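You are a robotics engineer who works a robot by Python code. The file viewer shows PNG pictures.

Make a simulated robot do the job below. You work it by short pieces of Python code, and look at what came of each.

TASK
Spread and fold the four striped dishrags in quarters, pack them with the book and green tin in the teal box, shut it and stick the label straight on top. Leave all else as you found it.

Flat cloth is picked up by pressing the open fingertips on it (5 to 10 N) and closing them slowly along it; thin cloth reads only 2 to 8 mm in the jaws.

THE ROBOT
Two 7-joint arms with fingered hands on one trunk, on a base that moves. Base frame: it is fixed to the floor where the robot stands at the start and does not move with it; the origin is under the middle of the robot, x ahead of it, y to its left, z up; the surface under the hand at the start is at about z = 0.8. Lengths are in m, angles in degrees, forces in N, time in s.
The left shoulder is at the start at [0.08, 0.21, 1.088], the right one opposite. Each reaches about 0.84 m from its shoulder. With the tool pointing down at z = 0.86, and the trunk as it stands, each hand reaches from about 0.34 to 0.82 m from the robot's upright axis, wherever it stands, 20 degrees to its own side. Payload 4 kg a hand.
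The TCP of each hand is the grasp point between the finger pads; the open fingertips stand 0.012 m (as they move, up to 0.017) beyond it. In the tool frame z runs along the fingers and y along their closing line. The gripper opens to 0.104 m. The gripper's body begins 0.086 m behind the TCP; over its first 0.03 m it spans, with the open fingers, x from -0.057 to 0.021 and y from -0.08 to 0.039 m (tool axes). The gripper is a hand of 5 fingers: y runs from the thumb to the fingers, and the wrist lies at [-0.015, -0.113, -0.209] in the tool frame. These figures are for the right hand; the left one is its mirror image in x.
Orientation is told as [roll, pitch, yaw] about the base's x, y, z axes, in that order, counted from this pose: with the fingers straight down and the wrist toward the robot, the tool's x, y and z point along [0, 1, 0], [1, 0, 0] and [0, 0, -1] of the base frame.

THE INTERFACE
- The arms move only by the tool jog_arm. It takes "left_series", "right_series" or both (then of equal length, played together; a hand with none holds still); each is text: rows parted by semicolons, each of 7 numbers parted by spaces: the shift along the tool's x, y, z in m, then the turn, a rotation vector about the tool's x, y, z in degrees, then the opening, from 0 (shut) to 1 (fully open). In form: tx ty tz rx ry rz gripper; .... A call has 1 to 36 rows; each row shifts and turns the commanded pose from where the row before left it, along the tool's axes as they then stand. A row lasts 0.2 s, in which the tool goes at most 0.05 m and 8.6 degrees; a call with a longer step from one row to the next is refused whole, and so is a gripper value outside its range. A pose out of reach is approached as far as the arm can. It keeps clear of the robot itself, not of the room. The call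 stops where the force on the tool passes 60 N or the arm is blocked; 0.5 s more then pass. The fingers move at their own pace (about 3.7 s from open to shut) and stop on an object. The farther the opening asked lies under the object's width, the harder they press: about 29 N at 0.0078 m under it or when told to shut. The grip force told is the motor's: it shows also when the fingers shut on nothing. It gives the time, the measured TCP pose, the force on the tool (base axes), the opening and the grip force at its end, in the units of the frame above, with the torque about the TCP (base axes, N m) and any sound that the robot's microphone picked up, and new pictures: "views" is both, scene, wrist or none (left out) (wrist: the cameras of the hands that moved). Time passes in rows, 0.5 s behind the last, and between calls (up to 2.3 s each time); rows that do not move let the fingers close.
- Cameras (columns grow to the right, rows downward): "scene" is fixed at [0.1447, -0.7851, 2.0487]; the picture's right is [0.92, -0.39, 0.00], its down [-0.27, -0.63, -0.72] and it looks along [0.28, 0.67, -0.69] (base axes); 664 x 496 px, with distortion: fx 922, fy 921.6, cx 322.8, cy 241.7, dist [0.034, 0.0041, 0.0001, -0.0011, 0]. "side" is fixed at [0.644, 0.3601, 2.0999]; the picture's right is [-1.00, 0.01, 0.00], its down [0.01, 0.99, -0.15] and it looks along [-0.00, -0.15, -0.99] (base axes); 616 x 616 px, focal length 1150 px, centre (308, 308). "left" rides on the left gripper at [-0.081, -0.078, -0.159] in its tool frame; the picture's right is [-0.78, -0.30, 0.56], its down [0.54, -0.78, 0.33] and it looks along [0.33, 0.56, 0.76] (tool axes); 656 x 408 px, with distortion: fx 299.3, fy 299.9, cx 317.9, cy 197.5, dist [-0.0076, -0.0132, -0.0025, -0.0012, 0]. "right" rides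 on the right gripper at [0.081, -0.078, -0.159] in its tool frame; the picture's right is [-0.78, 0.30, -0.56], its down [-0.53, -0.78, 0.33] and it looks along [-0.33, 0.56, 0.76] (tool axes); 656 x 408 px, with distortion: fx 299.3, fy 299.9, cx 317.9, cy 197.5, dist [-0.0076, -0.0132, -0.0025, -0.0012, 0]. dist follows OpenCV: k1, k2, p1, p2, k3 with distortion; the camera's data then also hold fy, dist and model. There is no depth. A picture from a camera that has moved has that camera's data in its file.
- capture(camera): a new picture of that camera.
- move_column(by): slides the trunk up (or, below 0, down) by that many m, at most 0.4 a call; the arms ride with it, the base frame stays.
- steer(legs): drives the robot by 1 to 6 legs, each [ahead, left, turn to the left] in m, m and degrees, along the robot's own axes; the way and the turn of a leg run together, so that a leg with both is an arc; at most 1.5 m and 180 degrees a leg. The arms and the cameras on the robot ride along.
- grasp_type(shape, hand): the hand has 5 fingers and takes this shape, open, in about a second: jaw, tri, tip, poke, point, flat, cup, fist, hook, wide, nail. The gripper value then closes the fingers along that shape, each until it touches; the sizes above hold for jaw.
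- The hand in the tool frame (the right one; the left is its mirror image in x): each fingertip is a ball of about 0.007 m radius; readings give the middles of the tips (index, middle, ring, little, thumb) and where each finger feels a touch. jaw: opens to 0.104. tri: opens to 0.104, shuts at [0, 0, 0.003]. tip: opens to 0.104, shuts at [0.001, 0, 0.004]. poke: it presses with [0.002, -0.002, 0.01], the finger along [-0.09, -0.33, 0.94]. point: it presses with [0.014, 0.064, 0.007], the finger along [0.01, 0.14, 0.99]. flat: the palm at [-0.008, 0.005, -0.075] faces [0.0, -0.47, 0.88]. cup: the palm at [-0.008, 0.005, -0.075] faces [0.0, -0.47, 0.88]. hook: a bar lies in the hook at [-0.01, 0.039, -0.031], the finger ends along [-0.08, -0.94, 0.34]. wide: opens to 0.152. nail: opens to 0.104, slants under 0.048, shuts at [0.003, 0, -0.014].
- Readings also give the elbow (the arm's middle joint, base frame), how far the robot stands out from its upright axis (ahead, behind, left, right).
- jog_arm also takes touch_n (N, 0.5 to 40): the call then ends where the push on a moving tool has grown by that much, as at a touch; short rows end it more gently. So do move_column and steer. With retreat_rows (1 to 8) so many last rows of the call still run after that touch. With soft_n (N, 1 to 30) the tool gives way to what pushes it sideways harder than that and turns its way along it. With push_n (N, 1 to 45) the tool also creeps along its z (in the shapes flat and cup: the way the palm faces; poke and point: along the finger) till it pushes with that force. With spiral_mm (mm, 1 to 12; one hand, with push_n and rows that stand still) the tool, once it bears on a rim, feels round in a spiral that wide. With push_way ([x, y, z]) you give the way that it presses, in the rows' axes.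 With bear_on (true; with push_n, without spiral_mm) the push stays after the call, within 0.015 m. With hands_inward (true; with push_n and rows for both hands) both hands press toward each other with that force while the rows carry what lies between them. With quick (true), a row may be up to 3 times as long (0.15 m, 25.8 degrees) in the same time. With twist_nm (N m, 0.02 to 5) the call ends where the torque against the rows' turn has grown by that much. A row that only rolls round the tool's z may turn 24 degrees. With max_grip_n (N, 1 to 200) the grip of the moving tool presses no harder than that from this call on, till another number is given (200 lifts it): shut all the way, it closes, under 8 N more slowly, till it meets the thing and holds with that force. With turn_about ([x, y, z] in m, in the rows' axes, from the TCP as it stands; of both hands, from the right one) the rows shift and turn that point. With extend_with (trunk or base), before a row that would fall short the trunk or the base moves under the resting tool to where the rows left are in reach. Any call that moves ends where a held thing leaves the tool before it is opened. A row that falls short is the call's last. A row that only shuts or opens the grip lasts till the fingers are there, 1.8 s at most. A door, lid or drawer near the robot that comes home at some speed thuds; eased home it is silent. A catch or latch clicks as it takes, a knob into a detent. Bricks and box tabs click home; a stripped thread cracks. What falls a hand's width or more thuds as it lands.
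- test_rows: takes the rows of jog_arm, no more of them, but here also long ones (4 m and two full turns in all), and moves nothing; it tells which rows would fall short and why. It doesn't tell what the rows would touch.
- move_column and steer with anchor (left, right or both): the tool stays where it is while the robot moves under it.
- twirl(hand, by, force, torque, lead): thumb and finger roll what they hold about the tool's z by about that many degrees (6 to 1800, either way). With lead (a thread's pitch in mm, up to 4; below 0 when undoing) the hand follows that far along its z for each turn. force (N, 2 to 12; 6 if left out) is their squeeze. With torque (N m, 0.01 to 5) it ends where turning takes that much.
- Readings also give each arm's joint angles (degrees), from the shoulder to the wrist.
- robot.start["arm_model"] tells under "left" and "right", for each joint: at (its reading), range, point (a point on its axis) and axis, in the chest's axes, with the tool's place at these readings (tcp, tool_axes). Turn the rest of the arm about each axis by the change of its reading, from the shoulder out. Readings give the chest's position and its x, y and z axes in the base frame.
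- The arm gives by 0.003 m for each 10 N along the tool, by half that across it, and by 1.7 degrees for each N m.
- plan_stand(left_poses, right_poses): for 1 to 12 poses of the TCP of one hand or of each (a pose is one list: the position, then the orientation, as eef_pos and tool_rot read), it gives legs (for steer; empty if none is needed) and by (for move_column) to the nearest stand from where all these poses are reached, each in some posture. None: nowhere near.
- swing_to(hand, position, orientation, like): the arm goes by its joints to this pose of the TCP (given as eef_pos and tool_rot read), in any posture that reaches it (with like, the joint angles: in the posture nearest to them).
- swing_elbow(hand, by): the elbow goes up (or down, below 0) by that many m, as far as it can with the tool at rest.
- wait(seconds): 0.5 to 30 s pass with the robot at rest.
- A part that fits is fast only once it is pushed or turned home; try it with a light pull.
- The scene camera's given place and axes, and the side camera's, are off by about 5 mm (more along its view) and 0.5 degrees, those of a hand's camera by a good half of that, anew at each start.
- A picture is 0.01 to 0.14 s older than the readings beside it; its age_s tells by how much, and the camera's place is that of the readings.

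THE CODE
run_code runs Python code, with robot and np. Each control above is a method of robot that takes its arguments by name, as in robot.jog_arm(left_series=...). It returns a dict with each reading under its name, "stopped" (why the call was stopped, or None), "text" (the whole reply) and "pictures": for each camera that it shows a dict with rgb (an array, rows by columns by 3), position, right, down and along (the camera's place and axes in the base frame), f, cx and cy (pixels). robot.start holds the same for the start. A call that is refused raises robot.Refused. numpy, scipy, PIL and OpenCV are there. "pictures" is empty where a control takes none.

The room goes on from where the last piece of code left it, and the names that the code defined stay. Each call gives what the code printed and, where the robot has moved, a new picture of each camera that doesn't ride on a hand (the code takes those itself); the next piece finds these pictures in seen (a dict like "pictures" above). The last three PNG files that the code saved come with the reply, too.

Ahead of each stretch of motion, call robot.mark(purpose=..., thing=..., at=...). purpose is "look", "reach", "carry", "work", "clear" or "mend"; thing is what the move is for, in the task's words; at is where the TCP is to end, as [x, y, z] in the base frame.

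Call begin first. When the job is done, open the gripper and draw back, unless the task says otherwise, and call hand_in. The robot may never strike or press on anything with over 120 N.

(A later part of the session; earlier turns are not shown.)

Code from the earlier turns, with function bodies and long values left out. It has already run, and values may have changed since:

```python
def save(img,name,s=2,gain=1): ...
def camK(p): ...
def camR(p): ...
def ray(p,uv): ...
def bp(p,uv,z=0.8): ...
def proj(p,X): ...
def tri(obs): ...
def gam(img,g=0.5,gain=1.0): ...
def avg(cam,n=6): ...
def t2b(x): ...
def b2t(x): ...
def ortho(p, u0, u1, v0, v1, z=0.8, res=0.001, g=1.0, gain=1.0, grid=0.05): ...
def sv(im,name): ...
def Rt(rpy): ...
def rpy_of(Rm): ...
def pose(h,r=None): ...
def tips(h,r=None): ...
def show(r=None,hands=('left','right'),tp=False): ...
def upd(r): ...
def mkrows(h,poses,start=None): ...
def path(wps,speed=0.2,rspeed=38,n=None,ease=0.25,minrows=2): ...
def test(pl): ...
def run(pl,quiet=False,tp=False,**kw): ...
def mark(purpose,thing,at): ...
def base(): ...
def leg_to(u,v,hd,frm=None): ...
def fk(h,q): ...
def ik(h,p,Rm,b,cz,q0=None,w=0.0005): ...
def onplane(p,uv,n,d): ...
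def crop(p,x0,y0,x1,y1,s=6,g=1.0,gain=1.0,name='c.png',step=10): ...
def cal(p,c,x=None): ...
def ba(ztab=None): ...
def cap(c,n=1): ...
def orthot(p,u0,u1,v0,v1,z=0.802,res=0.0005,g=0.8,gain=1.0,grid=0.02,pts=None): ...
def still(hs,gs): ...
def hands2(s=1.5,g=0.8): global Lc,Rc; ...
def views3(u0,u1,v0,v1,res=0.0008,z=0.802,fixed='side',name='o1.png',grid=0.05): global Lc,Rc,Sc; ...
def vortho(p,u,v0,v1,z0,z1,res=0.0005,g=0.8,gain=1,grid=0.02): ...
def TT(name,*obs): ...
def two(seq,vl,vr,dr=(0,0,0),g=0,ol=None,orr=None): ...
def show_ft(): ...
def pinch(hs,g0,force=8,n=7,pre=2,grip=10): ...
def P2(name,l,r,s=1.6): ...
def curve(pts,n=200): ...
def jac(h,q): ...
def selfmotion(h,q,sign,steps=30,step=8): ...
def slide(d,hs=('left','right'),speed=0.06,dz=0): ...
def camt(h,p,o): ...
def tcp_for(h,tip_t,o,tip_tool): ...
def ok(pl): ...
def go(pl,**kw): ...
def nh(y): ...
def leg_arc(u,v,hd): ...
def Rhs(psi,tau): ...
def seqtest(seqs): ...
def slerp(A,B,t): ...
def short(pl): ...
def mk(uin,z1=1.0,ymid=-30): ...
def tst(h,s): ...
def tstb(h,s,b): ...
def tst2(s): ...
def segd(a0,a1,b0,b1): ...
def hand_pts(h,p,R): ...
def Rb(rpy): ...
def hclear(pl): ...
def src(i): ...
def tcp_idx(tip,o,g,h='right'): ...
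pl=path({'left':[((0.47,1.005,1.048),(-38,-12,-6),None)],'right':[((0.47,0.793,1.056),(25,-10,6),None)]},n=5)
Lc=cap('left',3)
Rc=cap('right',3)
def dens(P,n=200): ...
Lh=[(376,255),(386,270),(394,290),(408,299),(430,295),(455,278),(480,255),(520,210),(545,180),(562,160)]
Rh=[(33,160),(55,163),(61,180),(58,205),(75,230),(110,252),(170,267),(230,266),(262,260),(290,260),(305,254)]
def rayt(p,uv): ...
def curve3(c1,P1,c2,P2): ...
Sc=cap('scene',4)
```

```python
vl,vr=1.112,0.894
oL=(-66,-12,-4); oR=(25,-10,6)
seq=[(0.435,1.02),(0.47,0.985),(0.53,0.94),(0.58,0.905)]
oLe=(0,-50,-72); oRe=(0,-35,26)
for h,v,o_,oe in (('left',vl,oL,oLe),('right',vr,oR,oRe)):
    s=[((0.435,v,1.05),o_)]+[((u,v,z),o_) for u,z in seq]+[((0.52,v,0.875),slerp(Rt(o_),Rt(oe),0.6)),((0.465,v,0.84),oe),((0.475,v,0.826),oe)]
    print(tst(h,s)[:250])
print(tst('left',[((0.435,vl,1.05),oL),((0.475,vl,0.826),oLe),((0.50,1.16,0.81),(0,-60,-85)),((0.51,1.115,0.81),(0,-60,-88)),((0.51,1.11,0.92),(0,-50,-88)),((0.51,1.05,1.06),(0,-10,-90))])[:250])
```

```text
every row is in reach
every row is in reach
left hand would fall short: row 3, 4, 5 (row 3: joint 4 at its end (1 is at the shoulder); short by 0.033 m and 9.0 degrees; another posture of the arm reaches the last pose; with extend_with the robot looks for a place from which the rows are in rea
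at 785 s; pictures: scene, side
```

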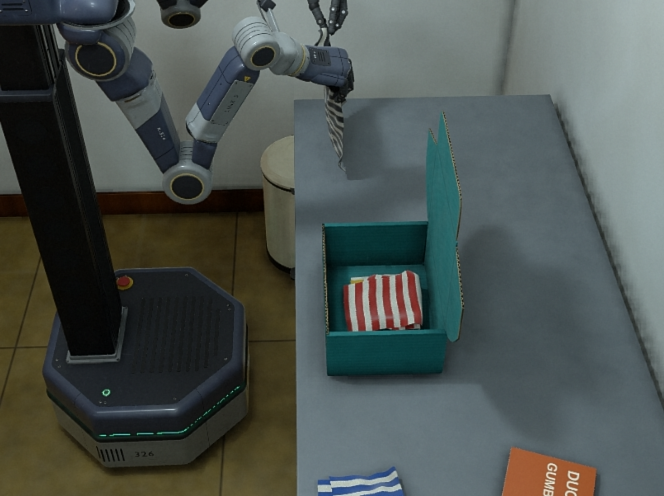

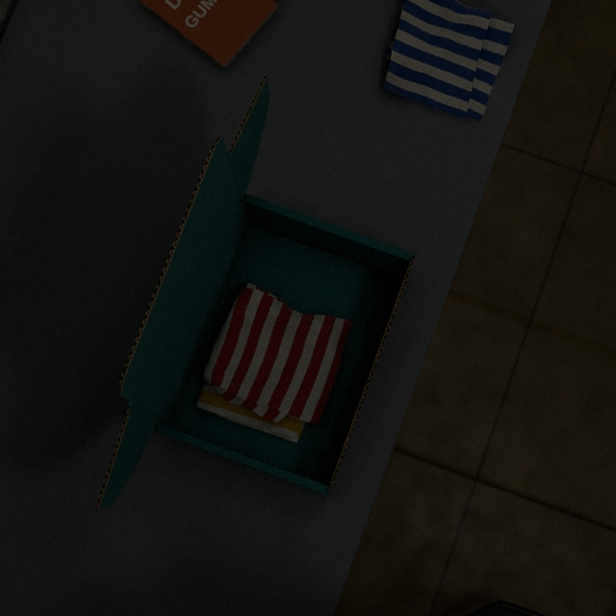

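```python
for b in [(0.04,0.96),(0.06,0.93),(0.03,0.98),(0.07,0.90)]:
    s=[((0.50,1.16,0.81),(0,-60,-80)),((0.505,1.115,0.81),(0,-60,-82)),((0.505,1.11,0.92),(0,-50,-85)),((0.505,1.05,1.06),(0,-10,-90))]
    out=[]
    for p,o_ in s:
        q,e,ea,pts=ik('left',p,Rt(o_),(b[0],b[1],0),1.23,q0=[60,20,-60,60,60,-40,0])
        out.append((np.round(q).astype(int).tolist(),round(e,4)))
    print(b,out)
```

```text
(0.04, 0.96) [([39, 38, -32, 16, 109, -109, -127], np.float64(0.0001)), ([35, 35, -33, 22, 111, -104, -125], np.float64(0.0)), ([56, 35, -57, 62, 116, -92, -96], np.float64(0.0)), ([45, 73, -68, 89, 107, -80, -49], np.float64(0.0))]
(0.06, 0.93) [([44, 39, -37, 15, 110, -112, -129], np.float64(0.0001)), ([43, 35, -41, 23, 114, -107, -125], np.float64(0.0)), ([63, 36, -62, 64, 118, -95, -97], np.float64(0.0)), ([52, 72, -69, 93, 110, -81, -51], np.float64(0.0))]
(0.03, 0.98) [([36, 38, -29, 17, 108, -107, -127], np.float64(0.0001)), ([31, 35, -29, 21, 109, -103, -125], np.float64(0.0)), ([51, 35, -54, 62, 115, -90, -95], np.float64(0.0)), ([41, 73, -67, 87, 106, -79, -48], np.float64(0.0))]
(0.07, 0.9) [([48, 46, -86, 9, 155, -113, -134], np.float64(0.0013)), ([45, 38, -42, 19, 113, -111, -127], np.float64(0.0001)), ([67, 39, -65, 61, 121, -98, -98], np.float64(0.0)), ([57, 73, -70, 94, 112, -83, -54], np.float64(0.0))]
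at 785 s; pictures: none, as the robot has not moved
```

```python
oLe=(0,-45,-65)
for og in [(0,-52,-65),(0,-55,-72),(0,-62,-65)]:
    print(og,tst('left',[((0.435,vl,1.05),oL),((0.58,vl,0.905),oL),((0.475,vl,0.826),oLe),((0.49,1.16,0.81),og),((0.505,1.115,0.808),og),((0.505,1.11,0.92),og),((0.505,1.05,1.06),(-20,-10,-90))])[:250])
```

```text
(0, -52, -65) every row is in reach
(0, -55, -72) left hand would fall short: row 4 (row 4: joint 4 at its end (1 is at the shoulder); short by 0.006 m and 1.0 degrees; another posture of the arm reaches the last pose; with extend_with the robot looks for a place from which the rows are in reach)
(0, -62, -65) left hand would fall short: row 4 (row 4: joint 4 at its end (1 is at the shoulder); short by 0.006 m and 2.0 degrees; another posture of the arm reaches the last pose; with extend_with the robot looks for a place from which the rows are in reach)
at 785 s; pictures: scene, side
```

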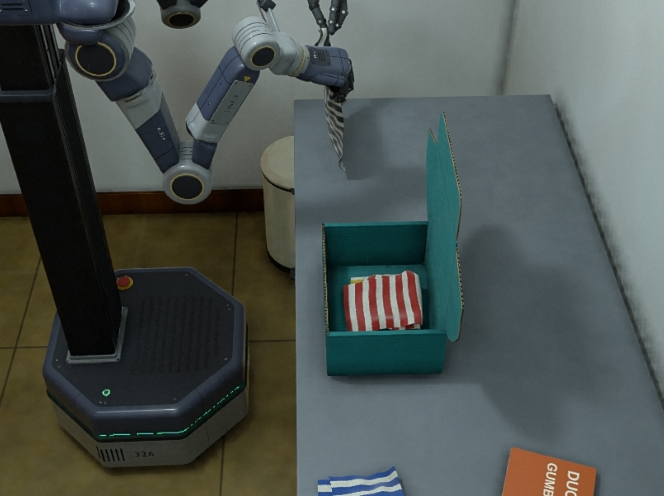

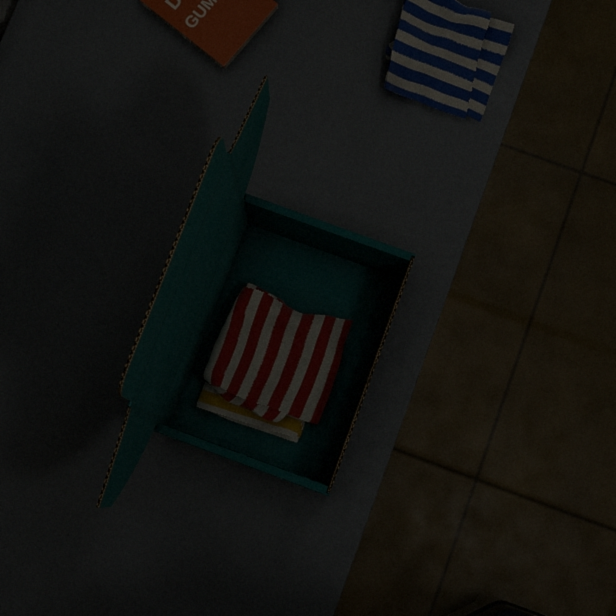

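```python
vl,vr=1.105,0.887
pl=path({'left':[((0.435,vl,1.047),oL,None)],'right':[((0.435,vr,1.055),oR,None)]},speed=0.08,rspeed=20)
print(len(pl['left']),short(pl))
mark('work','fold black dishrag in half',(0.435,vr,1.055))
r=go(pl,tp=True)
hands2(1.5)
Sc=cap('scene',4); crop(Sc,260,0,380,160,s=6,g=0.7,name='c2.png');
```

```text
10 every row is in reach
t 788.1 stopped: None | base [-0.0021  0.8758] 0.9 chest z 1.2303
  left [0.4351 1.1044 1.0469] [-65.6 -12.   -3.9] F [-2.5 -0.1  1.3] w 0.0 gf 11.4 q [ 80  25 -51 100  95 -82   2] elb [0.08 1.21 0.95]
    tips [[0.4377, 1.0983, 1.0519], [0.439, 1.1043, 1.036], [0.4402, 1.1155, 1.0213], [0.4451, 1.1326, 1.013], [0.4266, 1.102, 1.0432]]
  right [0.4351 0.8854 1.0541] [25.2 -9.9  5.8] F [-0.6 -0.2 -0.5] w 0.0 gf 12.8 q [-12  24 -13 125   8 -96  33] elb [0.19 0.69 0.95]
    tips [[0.4362, 0.8942, 1.0541], [0.4424, 0.8775, 1.0455], [0.4421, 0.8612, 1.044], [0.4426, 0.843, 1.0475], [0.4354, 0.8838, 1.0504]]
  > left joints allow a turn about the tool's z of: [110.0, -190.0]
  > right joints allow a turn about the tool's z of: [30.0, -230.0]
at 788 s; pictures: scene, side, hands.png, c2.png
```

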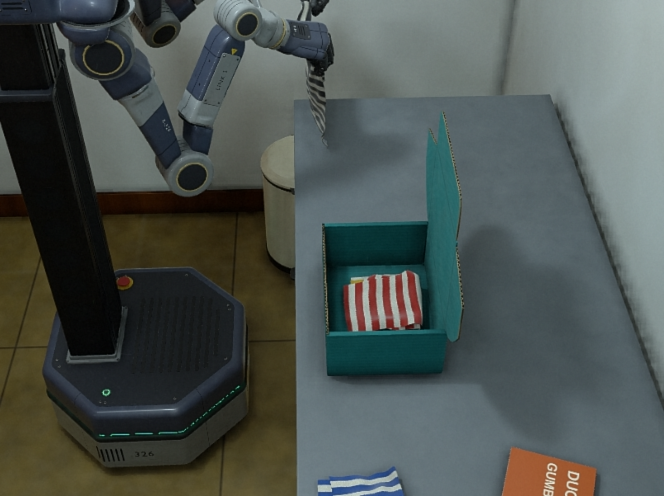

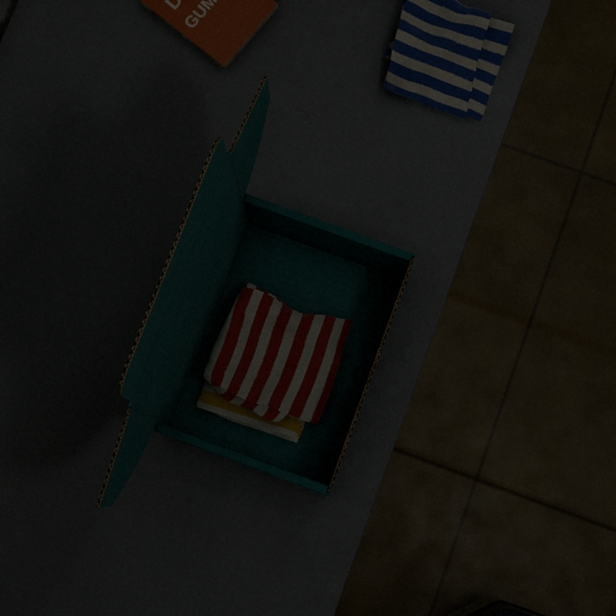

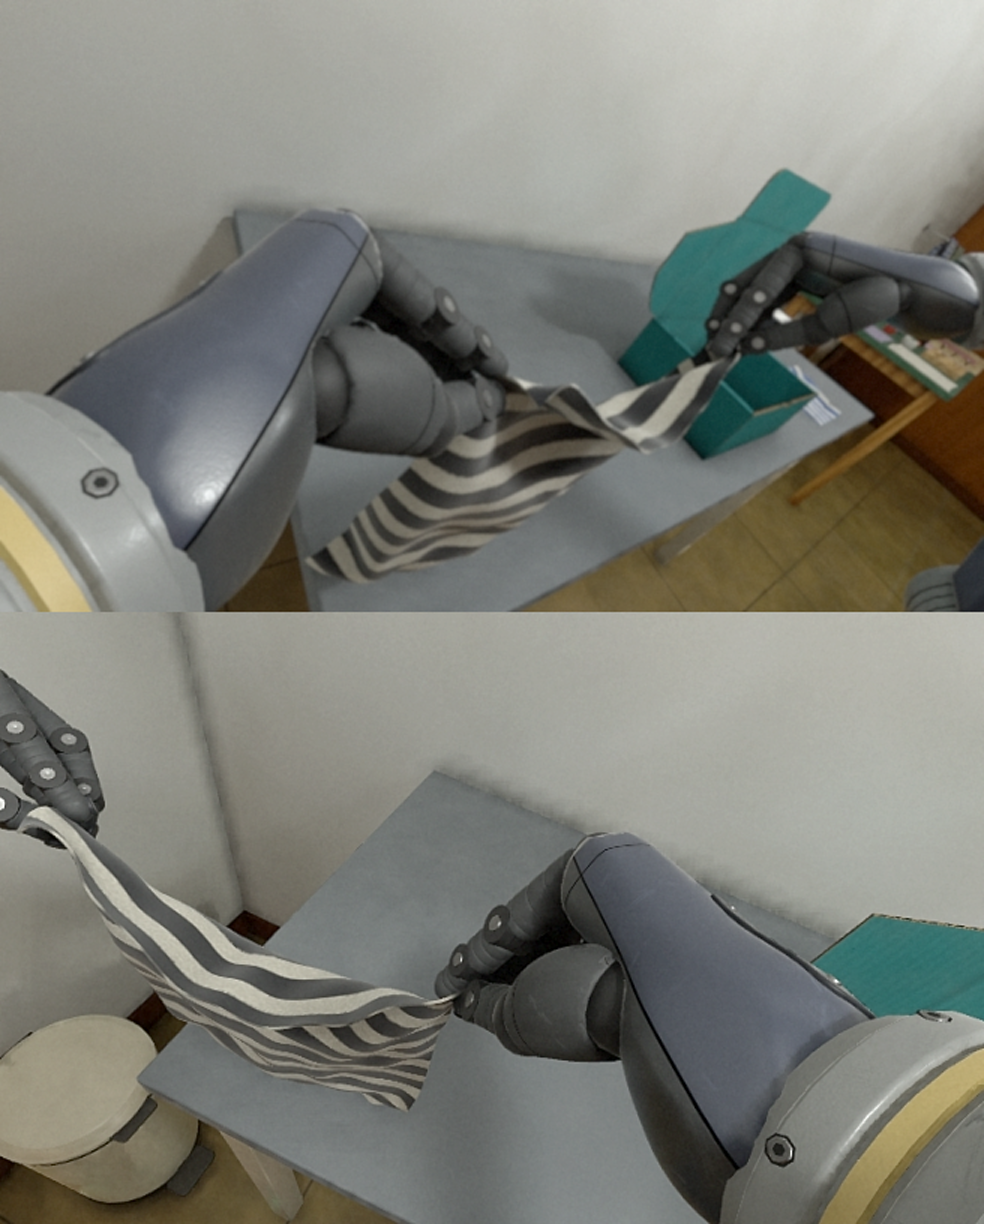

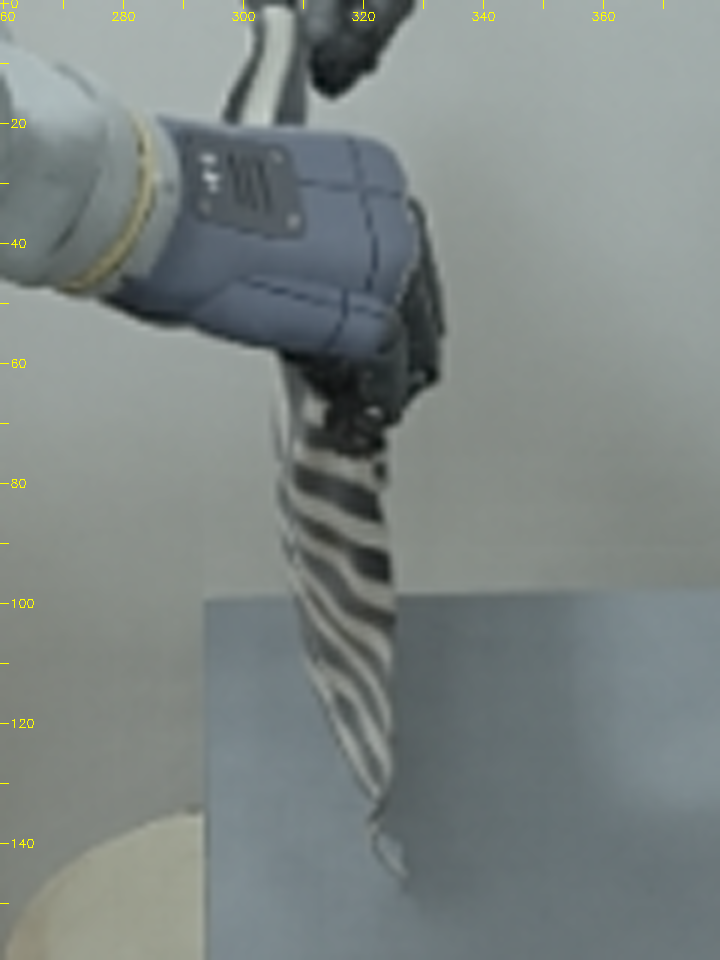

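```python
vl,vr=1.108,0.885
seq=[(0.438,1.02),(0.472,0.987),(0.53,0.945),(0.578,0.912)]
pl=path({'left':[((u,vl,z-0.008),oL,None) for u,z in seq],'right':[((u,vr,z),oR,None) for u,z in seq]},speed=0.10)
print(len(pl['left']),short(pl))
mark('work','fold black dishrag in half',(0.578,vr,0.912))
r=go(pl,tp=True)
views3(0.38,0.62,0.82,1.18,res=0.00065,z=0.802,fixed='scene',grid=0.02)
hands2(1.5)
```

```text
15 every row is in reach
t 791.7 stopped: None | base [-0.0021  0.8758] 0.9 chest z 1.2304
  left [0.5775 1.1063 0.9039] [-66.3 -12.   -4.3] F [-1.5  1.2  0.1] w 0.0 gf 12.1 q [ 49  39 -46  49 110 -68 -31] elb [0.18 1.23 0.99]
    tips [[0.5799, 1.1003, 0.9089], [0.5813, 1.1061, 0.893], [0.5826, 1.1171, 0.8782], [0.5877, 1.134, 0.8697], [0.5689, 1.104, 0.9002]]
  right [0.5786 0.8849 0.9129] [ 24.9 -10.2   6. ] F [ 0.4 -0.4 -1.2] w 0.0 gf 11.4 q [ -6  24 -10  87  16 -59  18] elb [0.19 0.68 0.95]
    tips [[0.5797, 0.8937, 0.9128], [0.586, 0.877, 0.9044], [0.5857, 0.8607, 0.903], [0.5862, 0.8425, 0.9065], [0.5789, 0.8833, 0.9092]]
  > left joints allow a turn about the tool's z of: [30.0, -130.0]
  > right joints allow a turn about the tool's z of: [160.0, -140.0]
at 792 s; pictures: scene, side, o1.png, hands.png
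```

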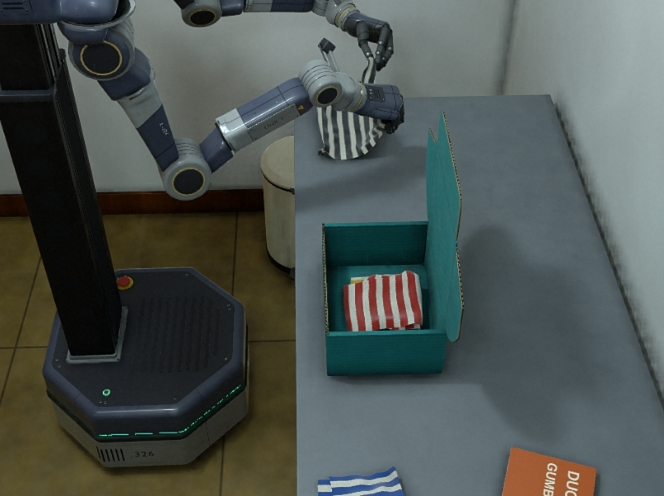

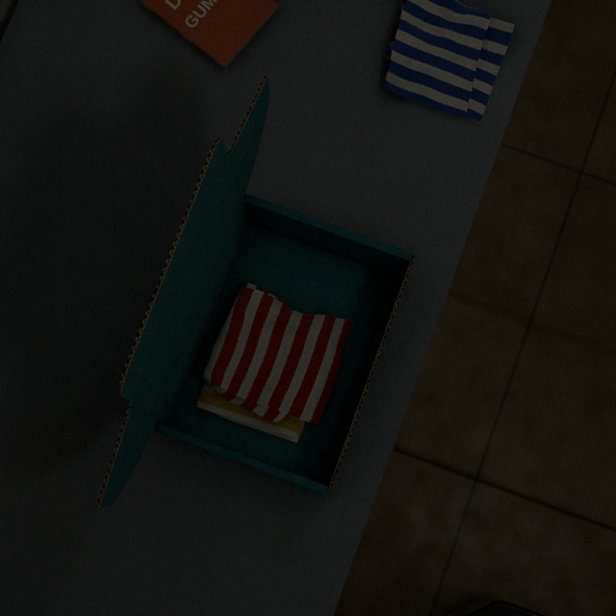

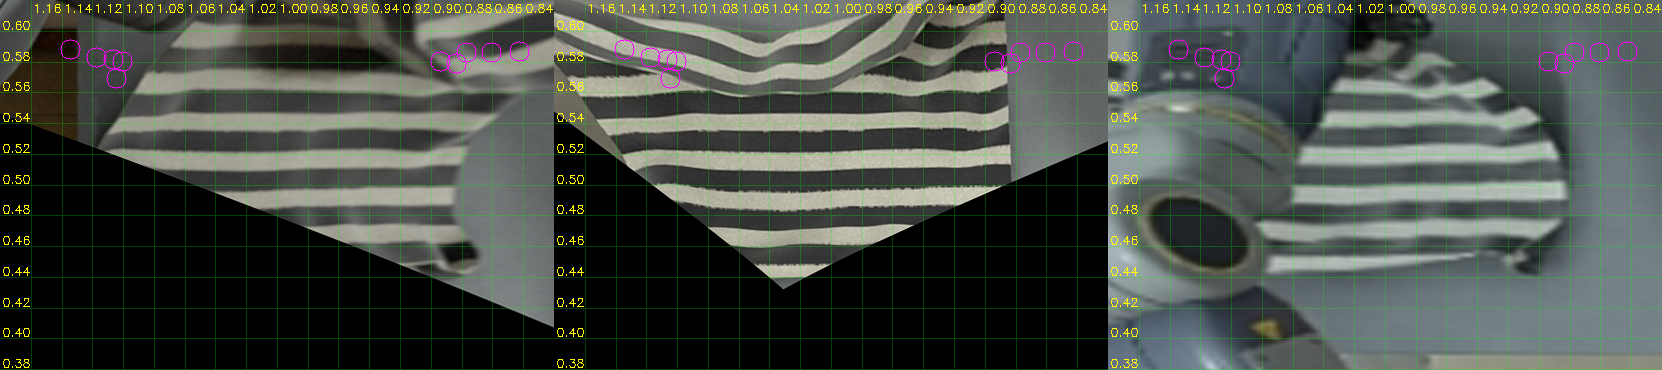

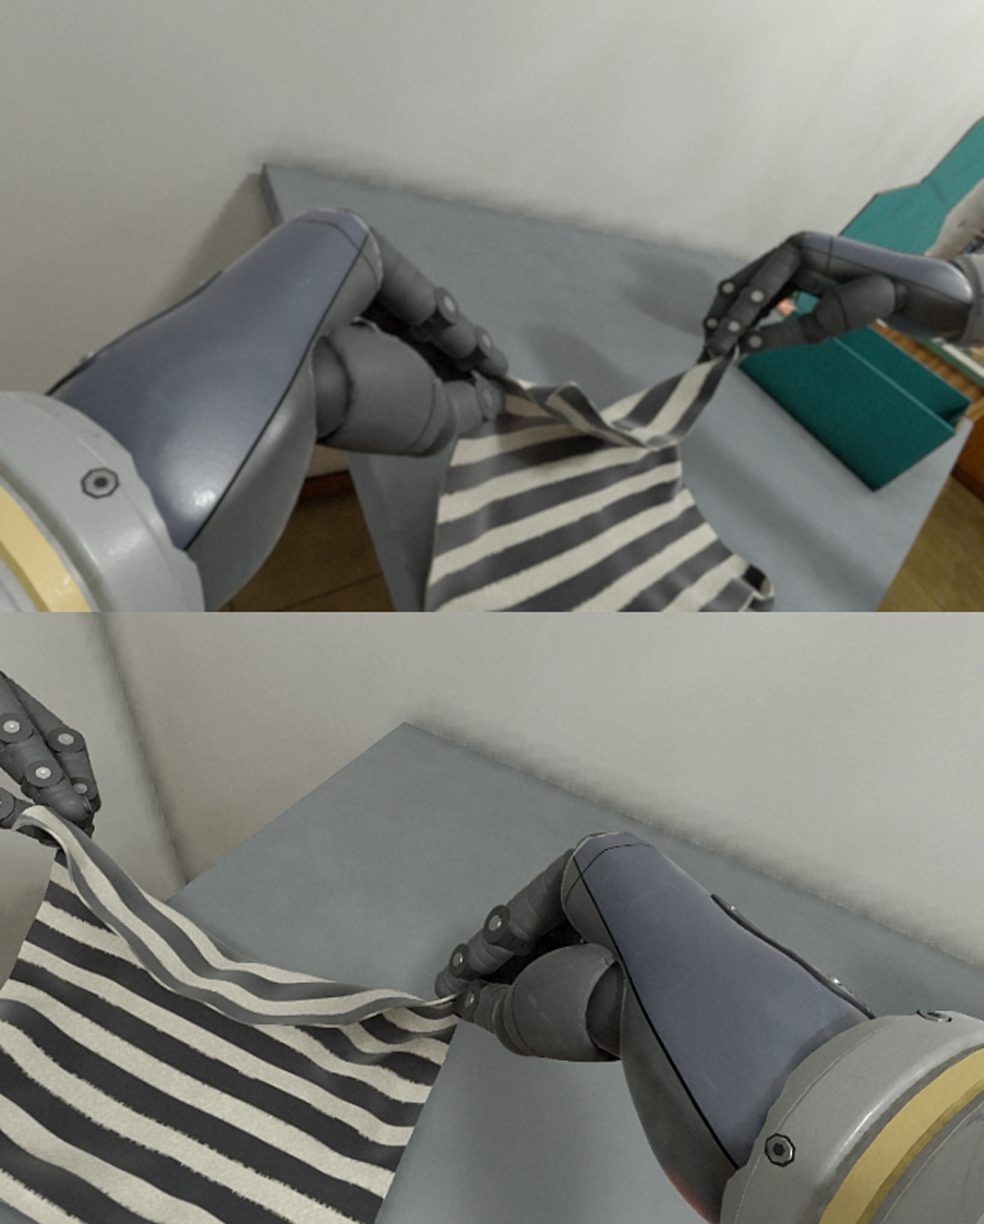

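```python
Lc=cap('left',4); Sc=cap('scene',4)
crop(Lc,440,330,540,408,s=9,g=0.6,name='c1.png'); crop(Sc,305,95,405,170,s=10,g=0.7,name='c2.png');
for uv in [(320,104),(319,120),(321,154),(327,152)]: print(uv,np.round(b2t(bp(Sc,uv,0.802)),3))
```

```text
(320, 104) [0.452 1.087 0.802]
(319, 120) [0.448 1.026 0.802]
(321, 154) [0.449 0.902 0.802]
(327, 152) [0.462 0.909 0.802]
at 792 s; pictures: c1.png, c2.png
```

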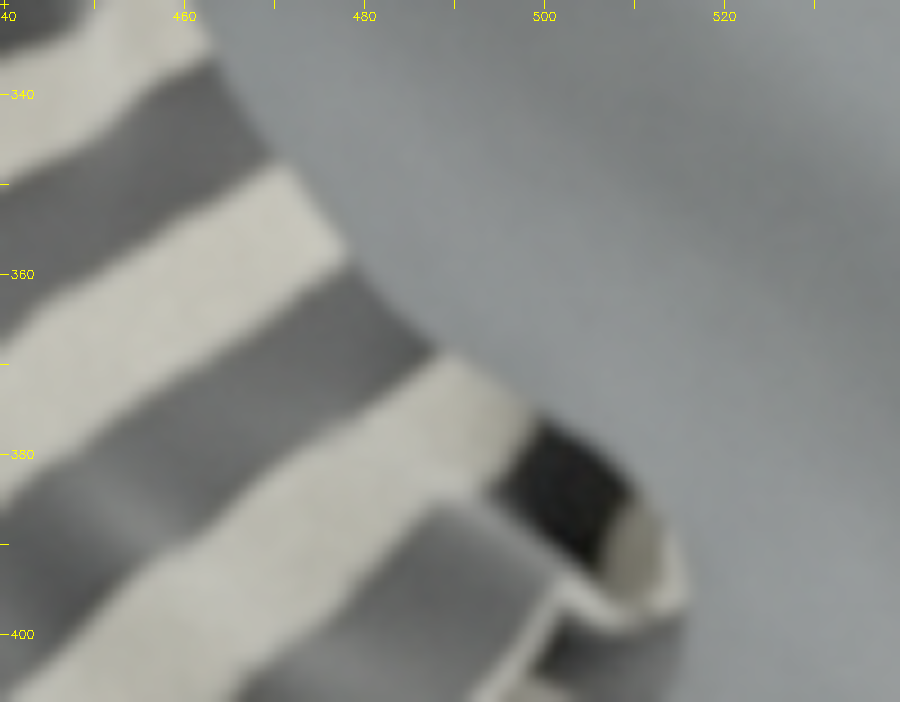

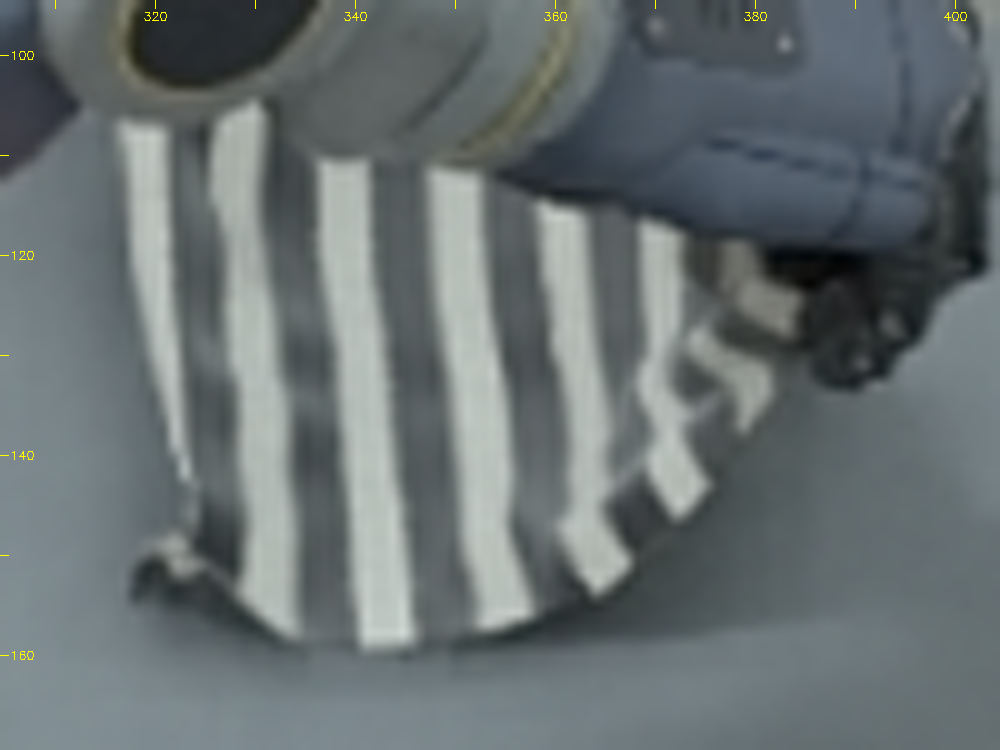

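```python
seq=[(0.585,0.975),(0.612,0.968),(0.615,0.94),(0.607,0.918)]
pl=path({'left':[((u,vl,z-0.008),oL,None) for u,z in seq],'right':[((u,vr,z),oR,None) for u,z in seq]},speed=0.08)
print(len(pl['left']),short(pl))
if ok(pl):
    mark('mend','black dishrag, tucked hem',(0.607,vr,0.918))
    r=go(pl,tp=True)
    views3(0.40,0.64,0.82,1.18,res=0.00065,z=0.802,fixed='scene',grid=0.02)
    Lc=cap('left',4); Sc=cap('scene',4)
    crop(Lc,400,290,560,408,s=6,g=0.6,name='c1.png'); crop(Sc,305,95,415,170,s=9,g=0.7,name='c2.png');
```

```text
12 every row is in reach
t 794.5 stopped: None | base [-0.0021  0.8758] 0.9 chest z 1.23
  left [0.6072 1.1088 0.9095] [-65.9 -11.8  -3.9] F [-3.4  0.7 -0.1] w 0.0 gf 11.8 q [ 44  44 -44  41 113 -67 -33] elb [0.21 1.24 1.  ]
    tips [[0.6097, 1.1028, 0.9145], [0.611, 1.1086, 0.8986], [0.6122, 1.1198, 0.8839], [0.6171, 1.1368, 0.8754], [0.5986, 1.1064, 0.9058]]
  right [0.607 0.885 0.918] [ 24.8 -10.    6.1] F [ 0.   0.  -1.1] w 0.0 gf 12.0 q [ -7  29 -10  81  17 -59  17] elb [0.21 0.68 0.96]
    tips [[0.6081, 0.8938, 0.9179], [0.6143, 0.8771, 0.9095], [0.6141, 0.8608, 0.9081], [0.6147, 0.8426, 0.9117], [0.6073, 0.8834, 0.9143]]
  > left joints allow a turn about the tool's z of: [20.0, -120.0]
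  > right joints allow a turn about the tool's z of: [130.0, -110.0]
at 795 s; pictures: scene, side, o1.png, c1.png, c2.png
```

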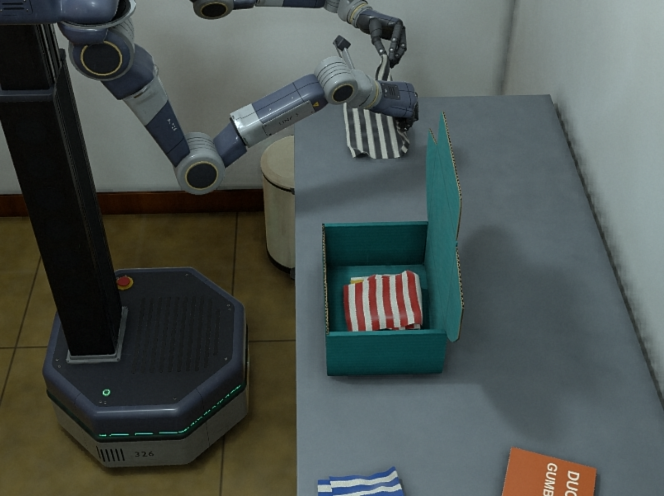

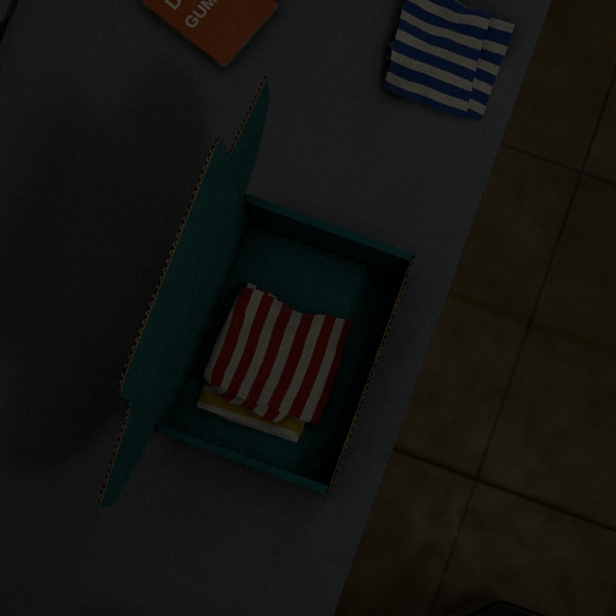

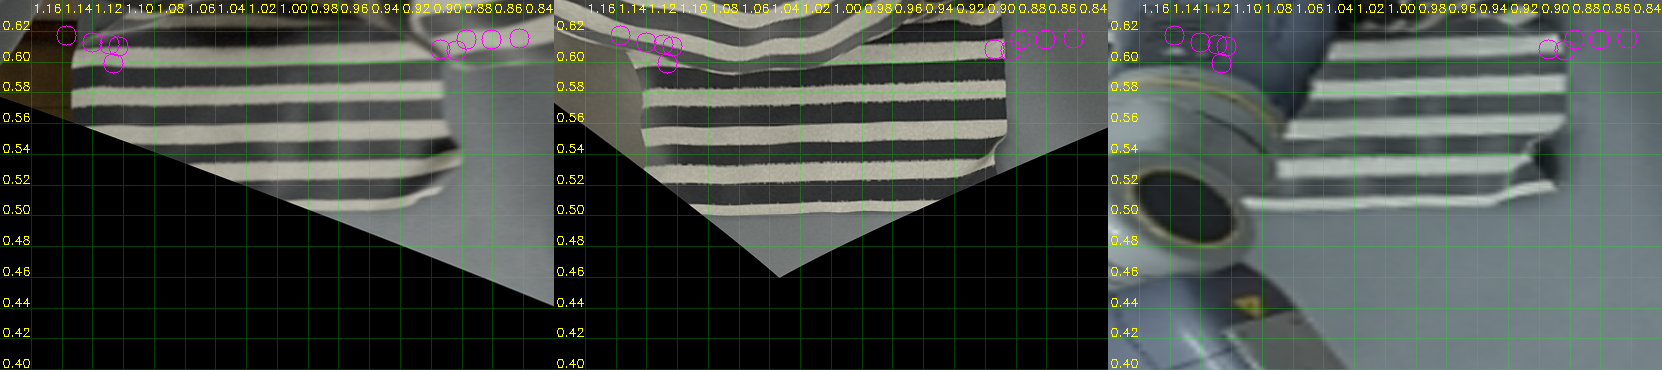

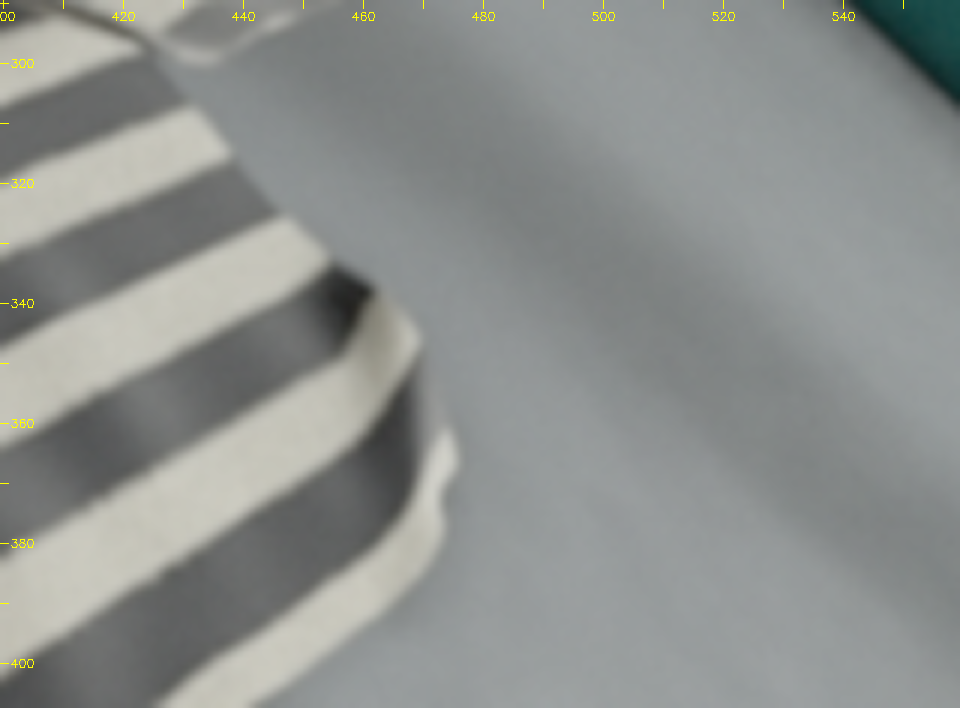

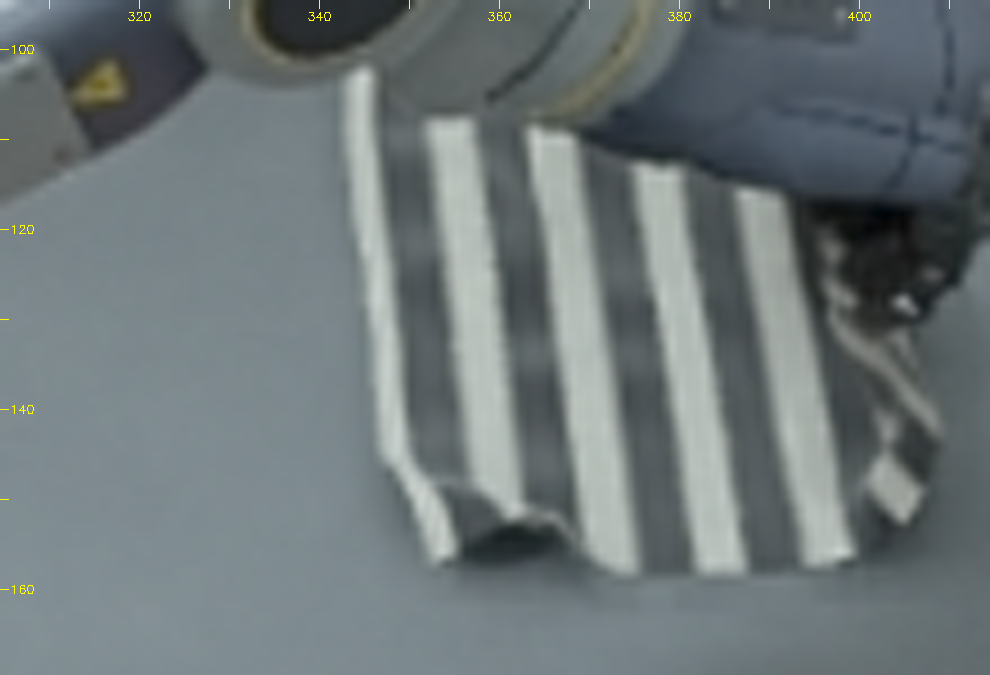

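```python
oLe=(0,-45,-62); oRe=(0,-35,26)
vl,vr=1.127,0.905
pl=path({'left':[((0.56,1.118,0.895),slerp(Rt(oL),Rt(oLe),0.45),None),((0.515,vl,0.872),slerp(Rt(oL),Rt(oLe),0.85),None),((0.498,vl,0.852),oLe,None)],
         'right':[((0.555,0.896,0.90),slerp(Rt(oR),Rt(oRe),0.45),None),((0.507,vr,0.875),slerp(Rt(oR),Rt(oRe),0.85),None),((0.488,vr,0.852),oRe,None)]},speed=0.08,rspeed=25)
print(len(pl['left']),short(pl),[round(float(np.linalg.norm(a[0]-b[0])),3) for a,b in zip(pl['left'],pl['right'])])
print(tst('left',[(pl['left'][-1][0],oLe),((0.532,vl,0.822),oLe)])[:200])
if ok(pl):
    mark('work','fold black dishrag in half',(0.518,vr,0.825))
    r=go(pl,tp=True)
    views3(0.42,0.66,0.82,1.18,res=0.00065,z=0.802,fixed='scene',grid=0.02)
    hands2(1.5)
    Sc=cap('scene',4); crop(Sc,305,70,425,170,s=8,g=0.7,name='c2.png');
```

```text
19 every row is in reach [0.224, 0.224, 0.223, 0.223, 0.223, 0.223, 0.222, 0.222, 0.222, 0.222, 0.222, 0.222, 0.222, 0.222, 0.222, 0.222, 0.222, 0.222, 0.222]
every row is in reach
t 798.9 stopped: None | base [-0.0021  0.8758] 0.9 chest z 1.2299
  left [0.4981 1.1266 0.8525] [  0.3 -45.1 -62.4] F [-2.2  1.8  1. ] w 0.0 gf 11.7 q [  60   30  -44   55  104  -85 -102] elb [0.13 1.22 0.96]
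    tips [[0.495, 1.119, 0.8527], [0.5093, 1.1279, 0.851], [0.5229, 1.1403, 0.8516], [0.533, 1.1538, 0.8616], [0.4986, 1.1302, 0.8439]]
  right [0.488  0.9047 0.8521] [  0.3 -35.2  25.9] F [ 0.6  0.1 -1.1] w 0.0 gf 12.1 q [-11  -5 -17  96  -8 -19   8] elb [0.04 0.65 0.93]
    tips [[0.4882, 0.9132, 0.85], [0.4994, 0.897, 0.8508], [0.5014, 0.8811, 0.8543], [0.5018, 0.8647, 0.8628], [0.4903, 0.9025, 0.8497]]
  > left joints allow a turn about the tool's z of: [80.0, -250.0]
  > right joints allow a turn about the tool's z of: [0.0, 0.0]
at 799 s; pictures: scene, side, o1.png, hands.png, c2.png
```

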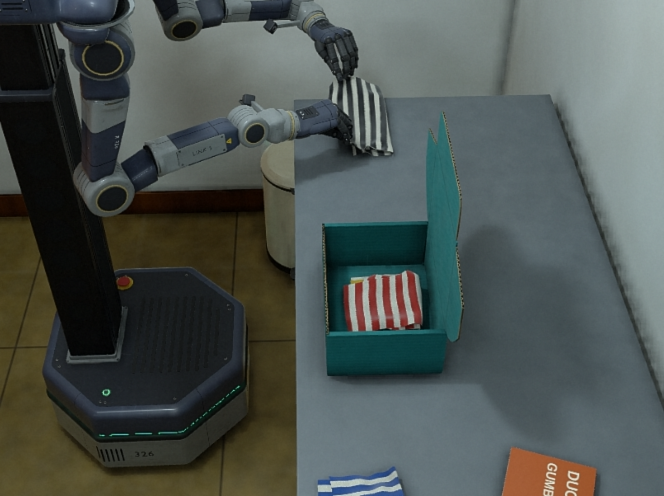

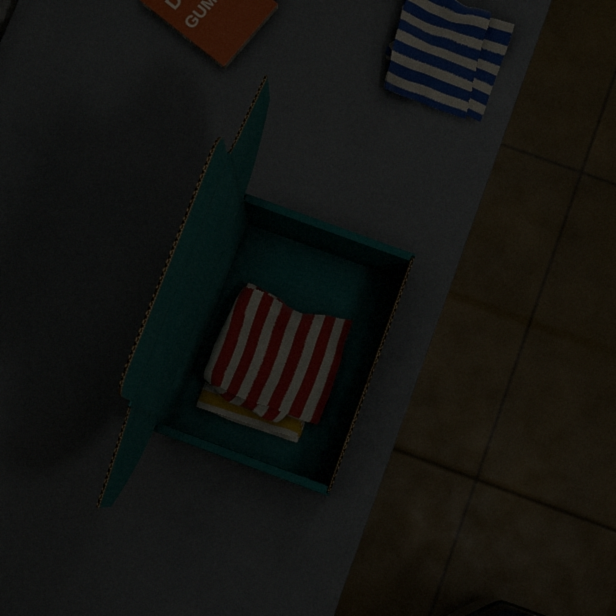

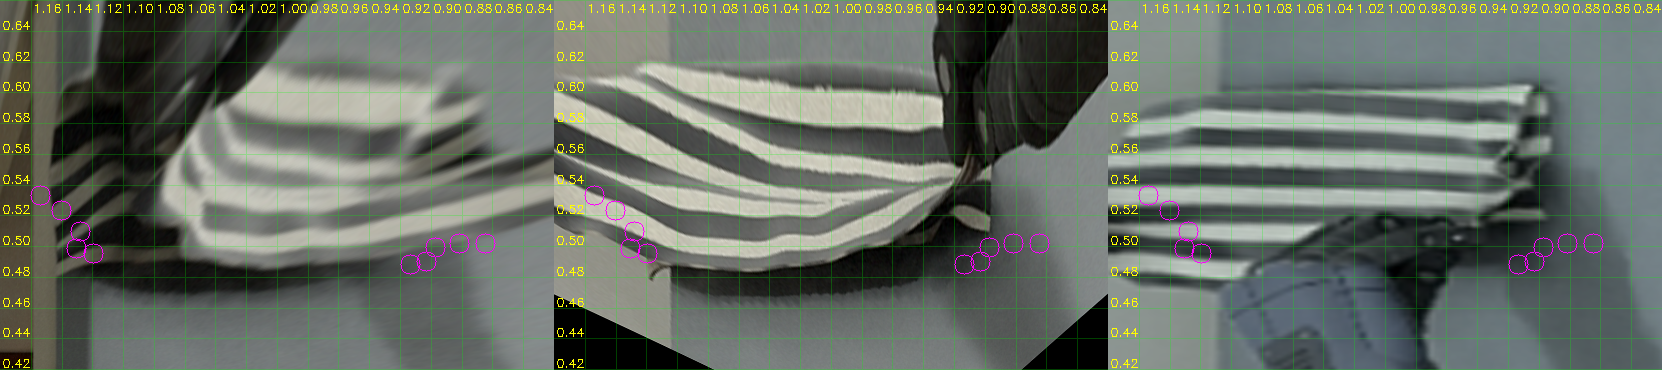

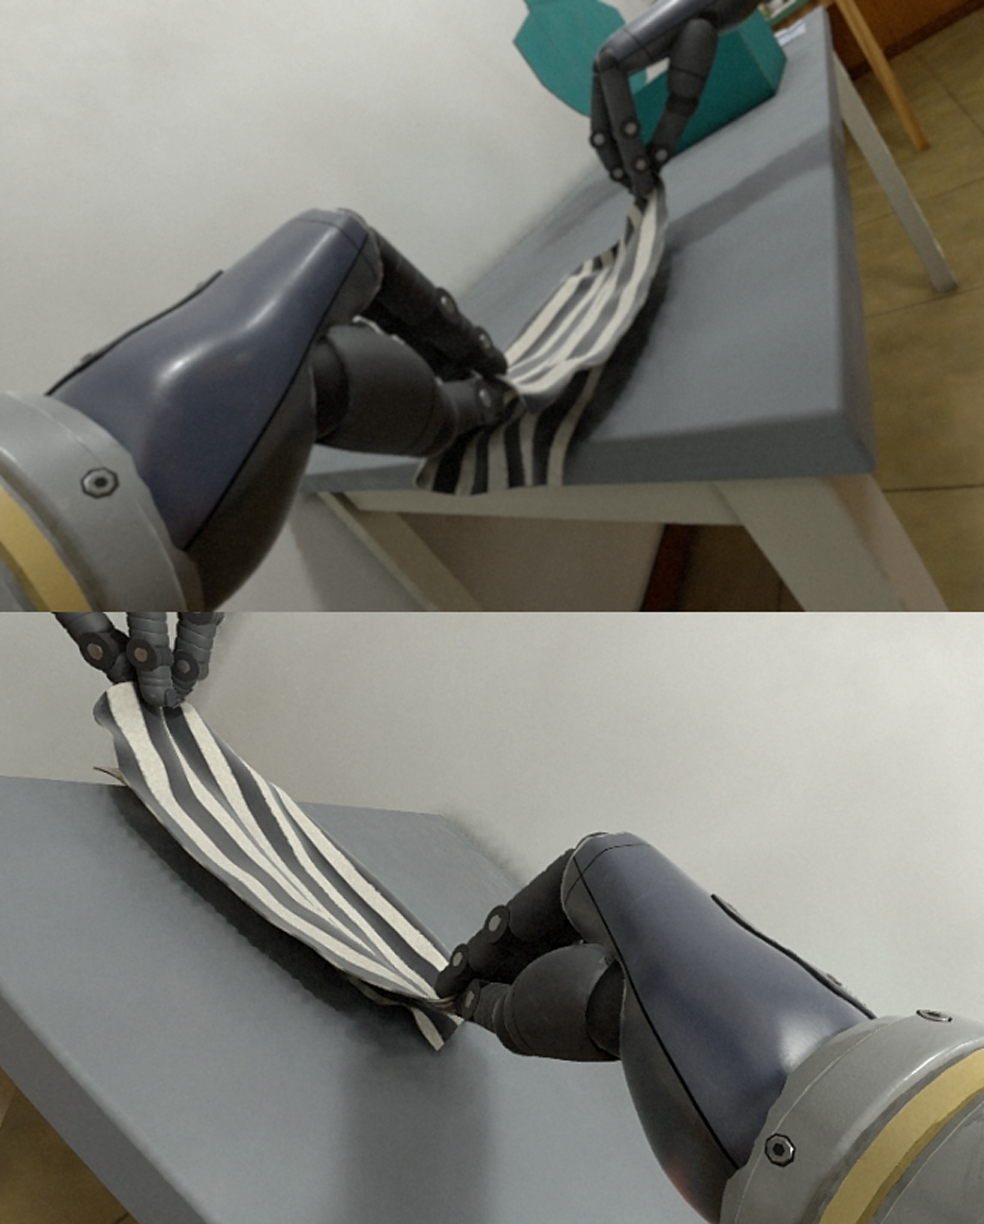

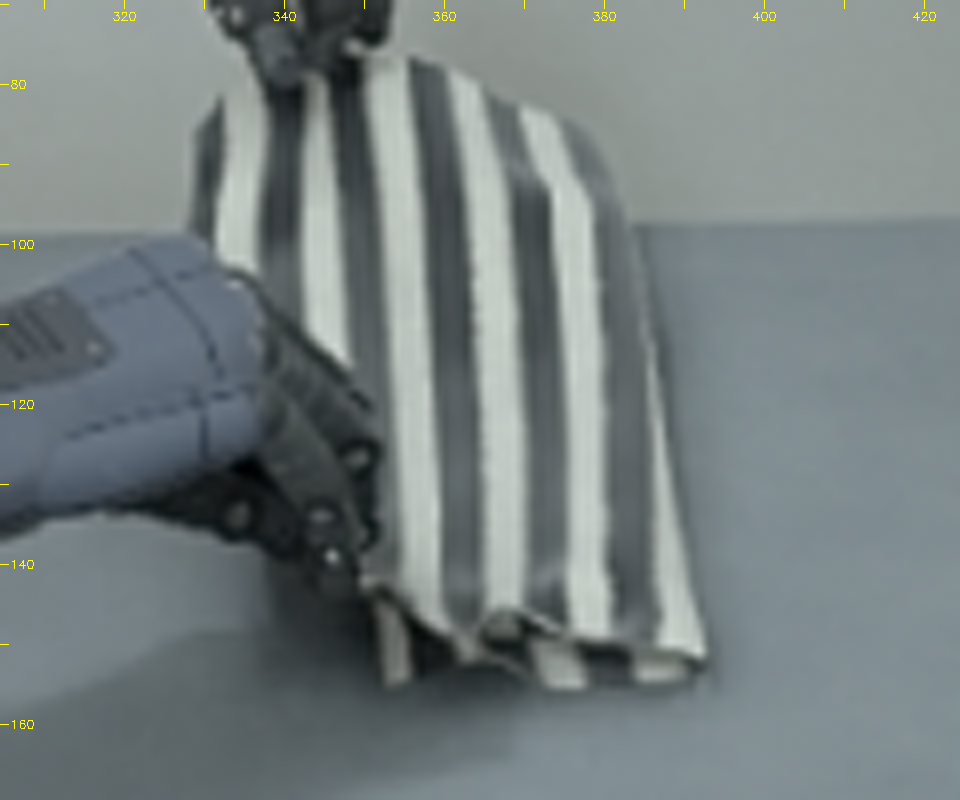

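```python
pl=path({'left':[((0.522,vl,0.853),oLe,None),((0.534,vl,0.843),oLe,None),((0.528,vl,0.821),oLe,None)],
         'right':[((0.514,vr,0.854),oRe,None),((0.526,vr,0.845),oRe,None),((0.520,vr,0.824),oRe,None)]},speed=0.05,rspeed=25)
print(len(pl['left']),short(pl))
if ok(pl):
    r=go(pl,tp=True)
    views3(0.44,0.68,0.84,1.18,res=0.0006,z=0.804,fixed='scene',grid=0.02)
    hands2(1.5)
    Sc=cap('scene',4); crop(Sc,315,70,425,170,s=8,g=0.7,name='c2.png');
```

```text
9 every row is in reach
t 801.1 stopped: None | base [-0.0021  0.8758] 0.9 chest z 1.2299
  left [0.5281 1.127  0.8208] [  0.1 -45.1 -61.8] F [-2.6  0.8  0. ] w 0.0 gf 11.7 q [  50   36  -41   39  108  -84 -110] elb [0.17 1.22 0.98]
    tips [[0.525, 1.1194, 0.821], [0.5393, 1.1284, 0.8193], [0.5527, 1.1409, 0.8198], [0.5628, 1.1545, 0.8297], [0.5285, 1.1306, 0.8122]]
  right [0.5195 0.905  0.8242] [ -0.2 -34.9  26.2] F [ 0.1  0.7 -1.2] w 0.0 gf 12.3 q [-11   0 -16  86  -5 -15   5] elb [0.07 0.66 0.93]
    tips [[0.5197, 0.9136, 0.822], [0.5309, 0.8974, 0.8229], [0.5329, 0.8815, 0.8266], [0.5333, 0.8652, 0.8352], [0.5218, 0.9028, 0.8218]]
  > left joints allow a turn about the tool's z of: [60.0, -270.0]
  > right joints allow a turn about the tool's z of: [0.0, 0.0]
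at 801 s; pictures: scene, side, o1.png, hands.png, c2.png
```

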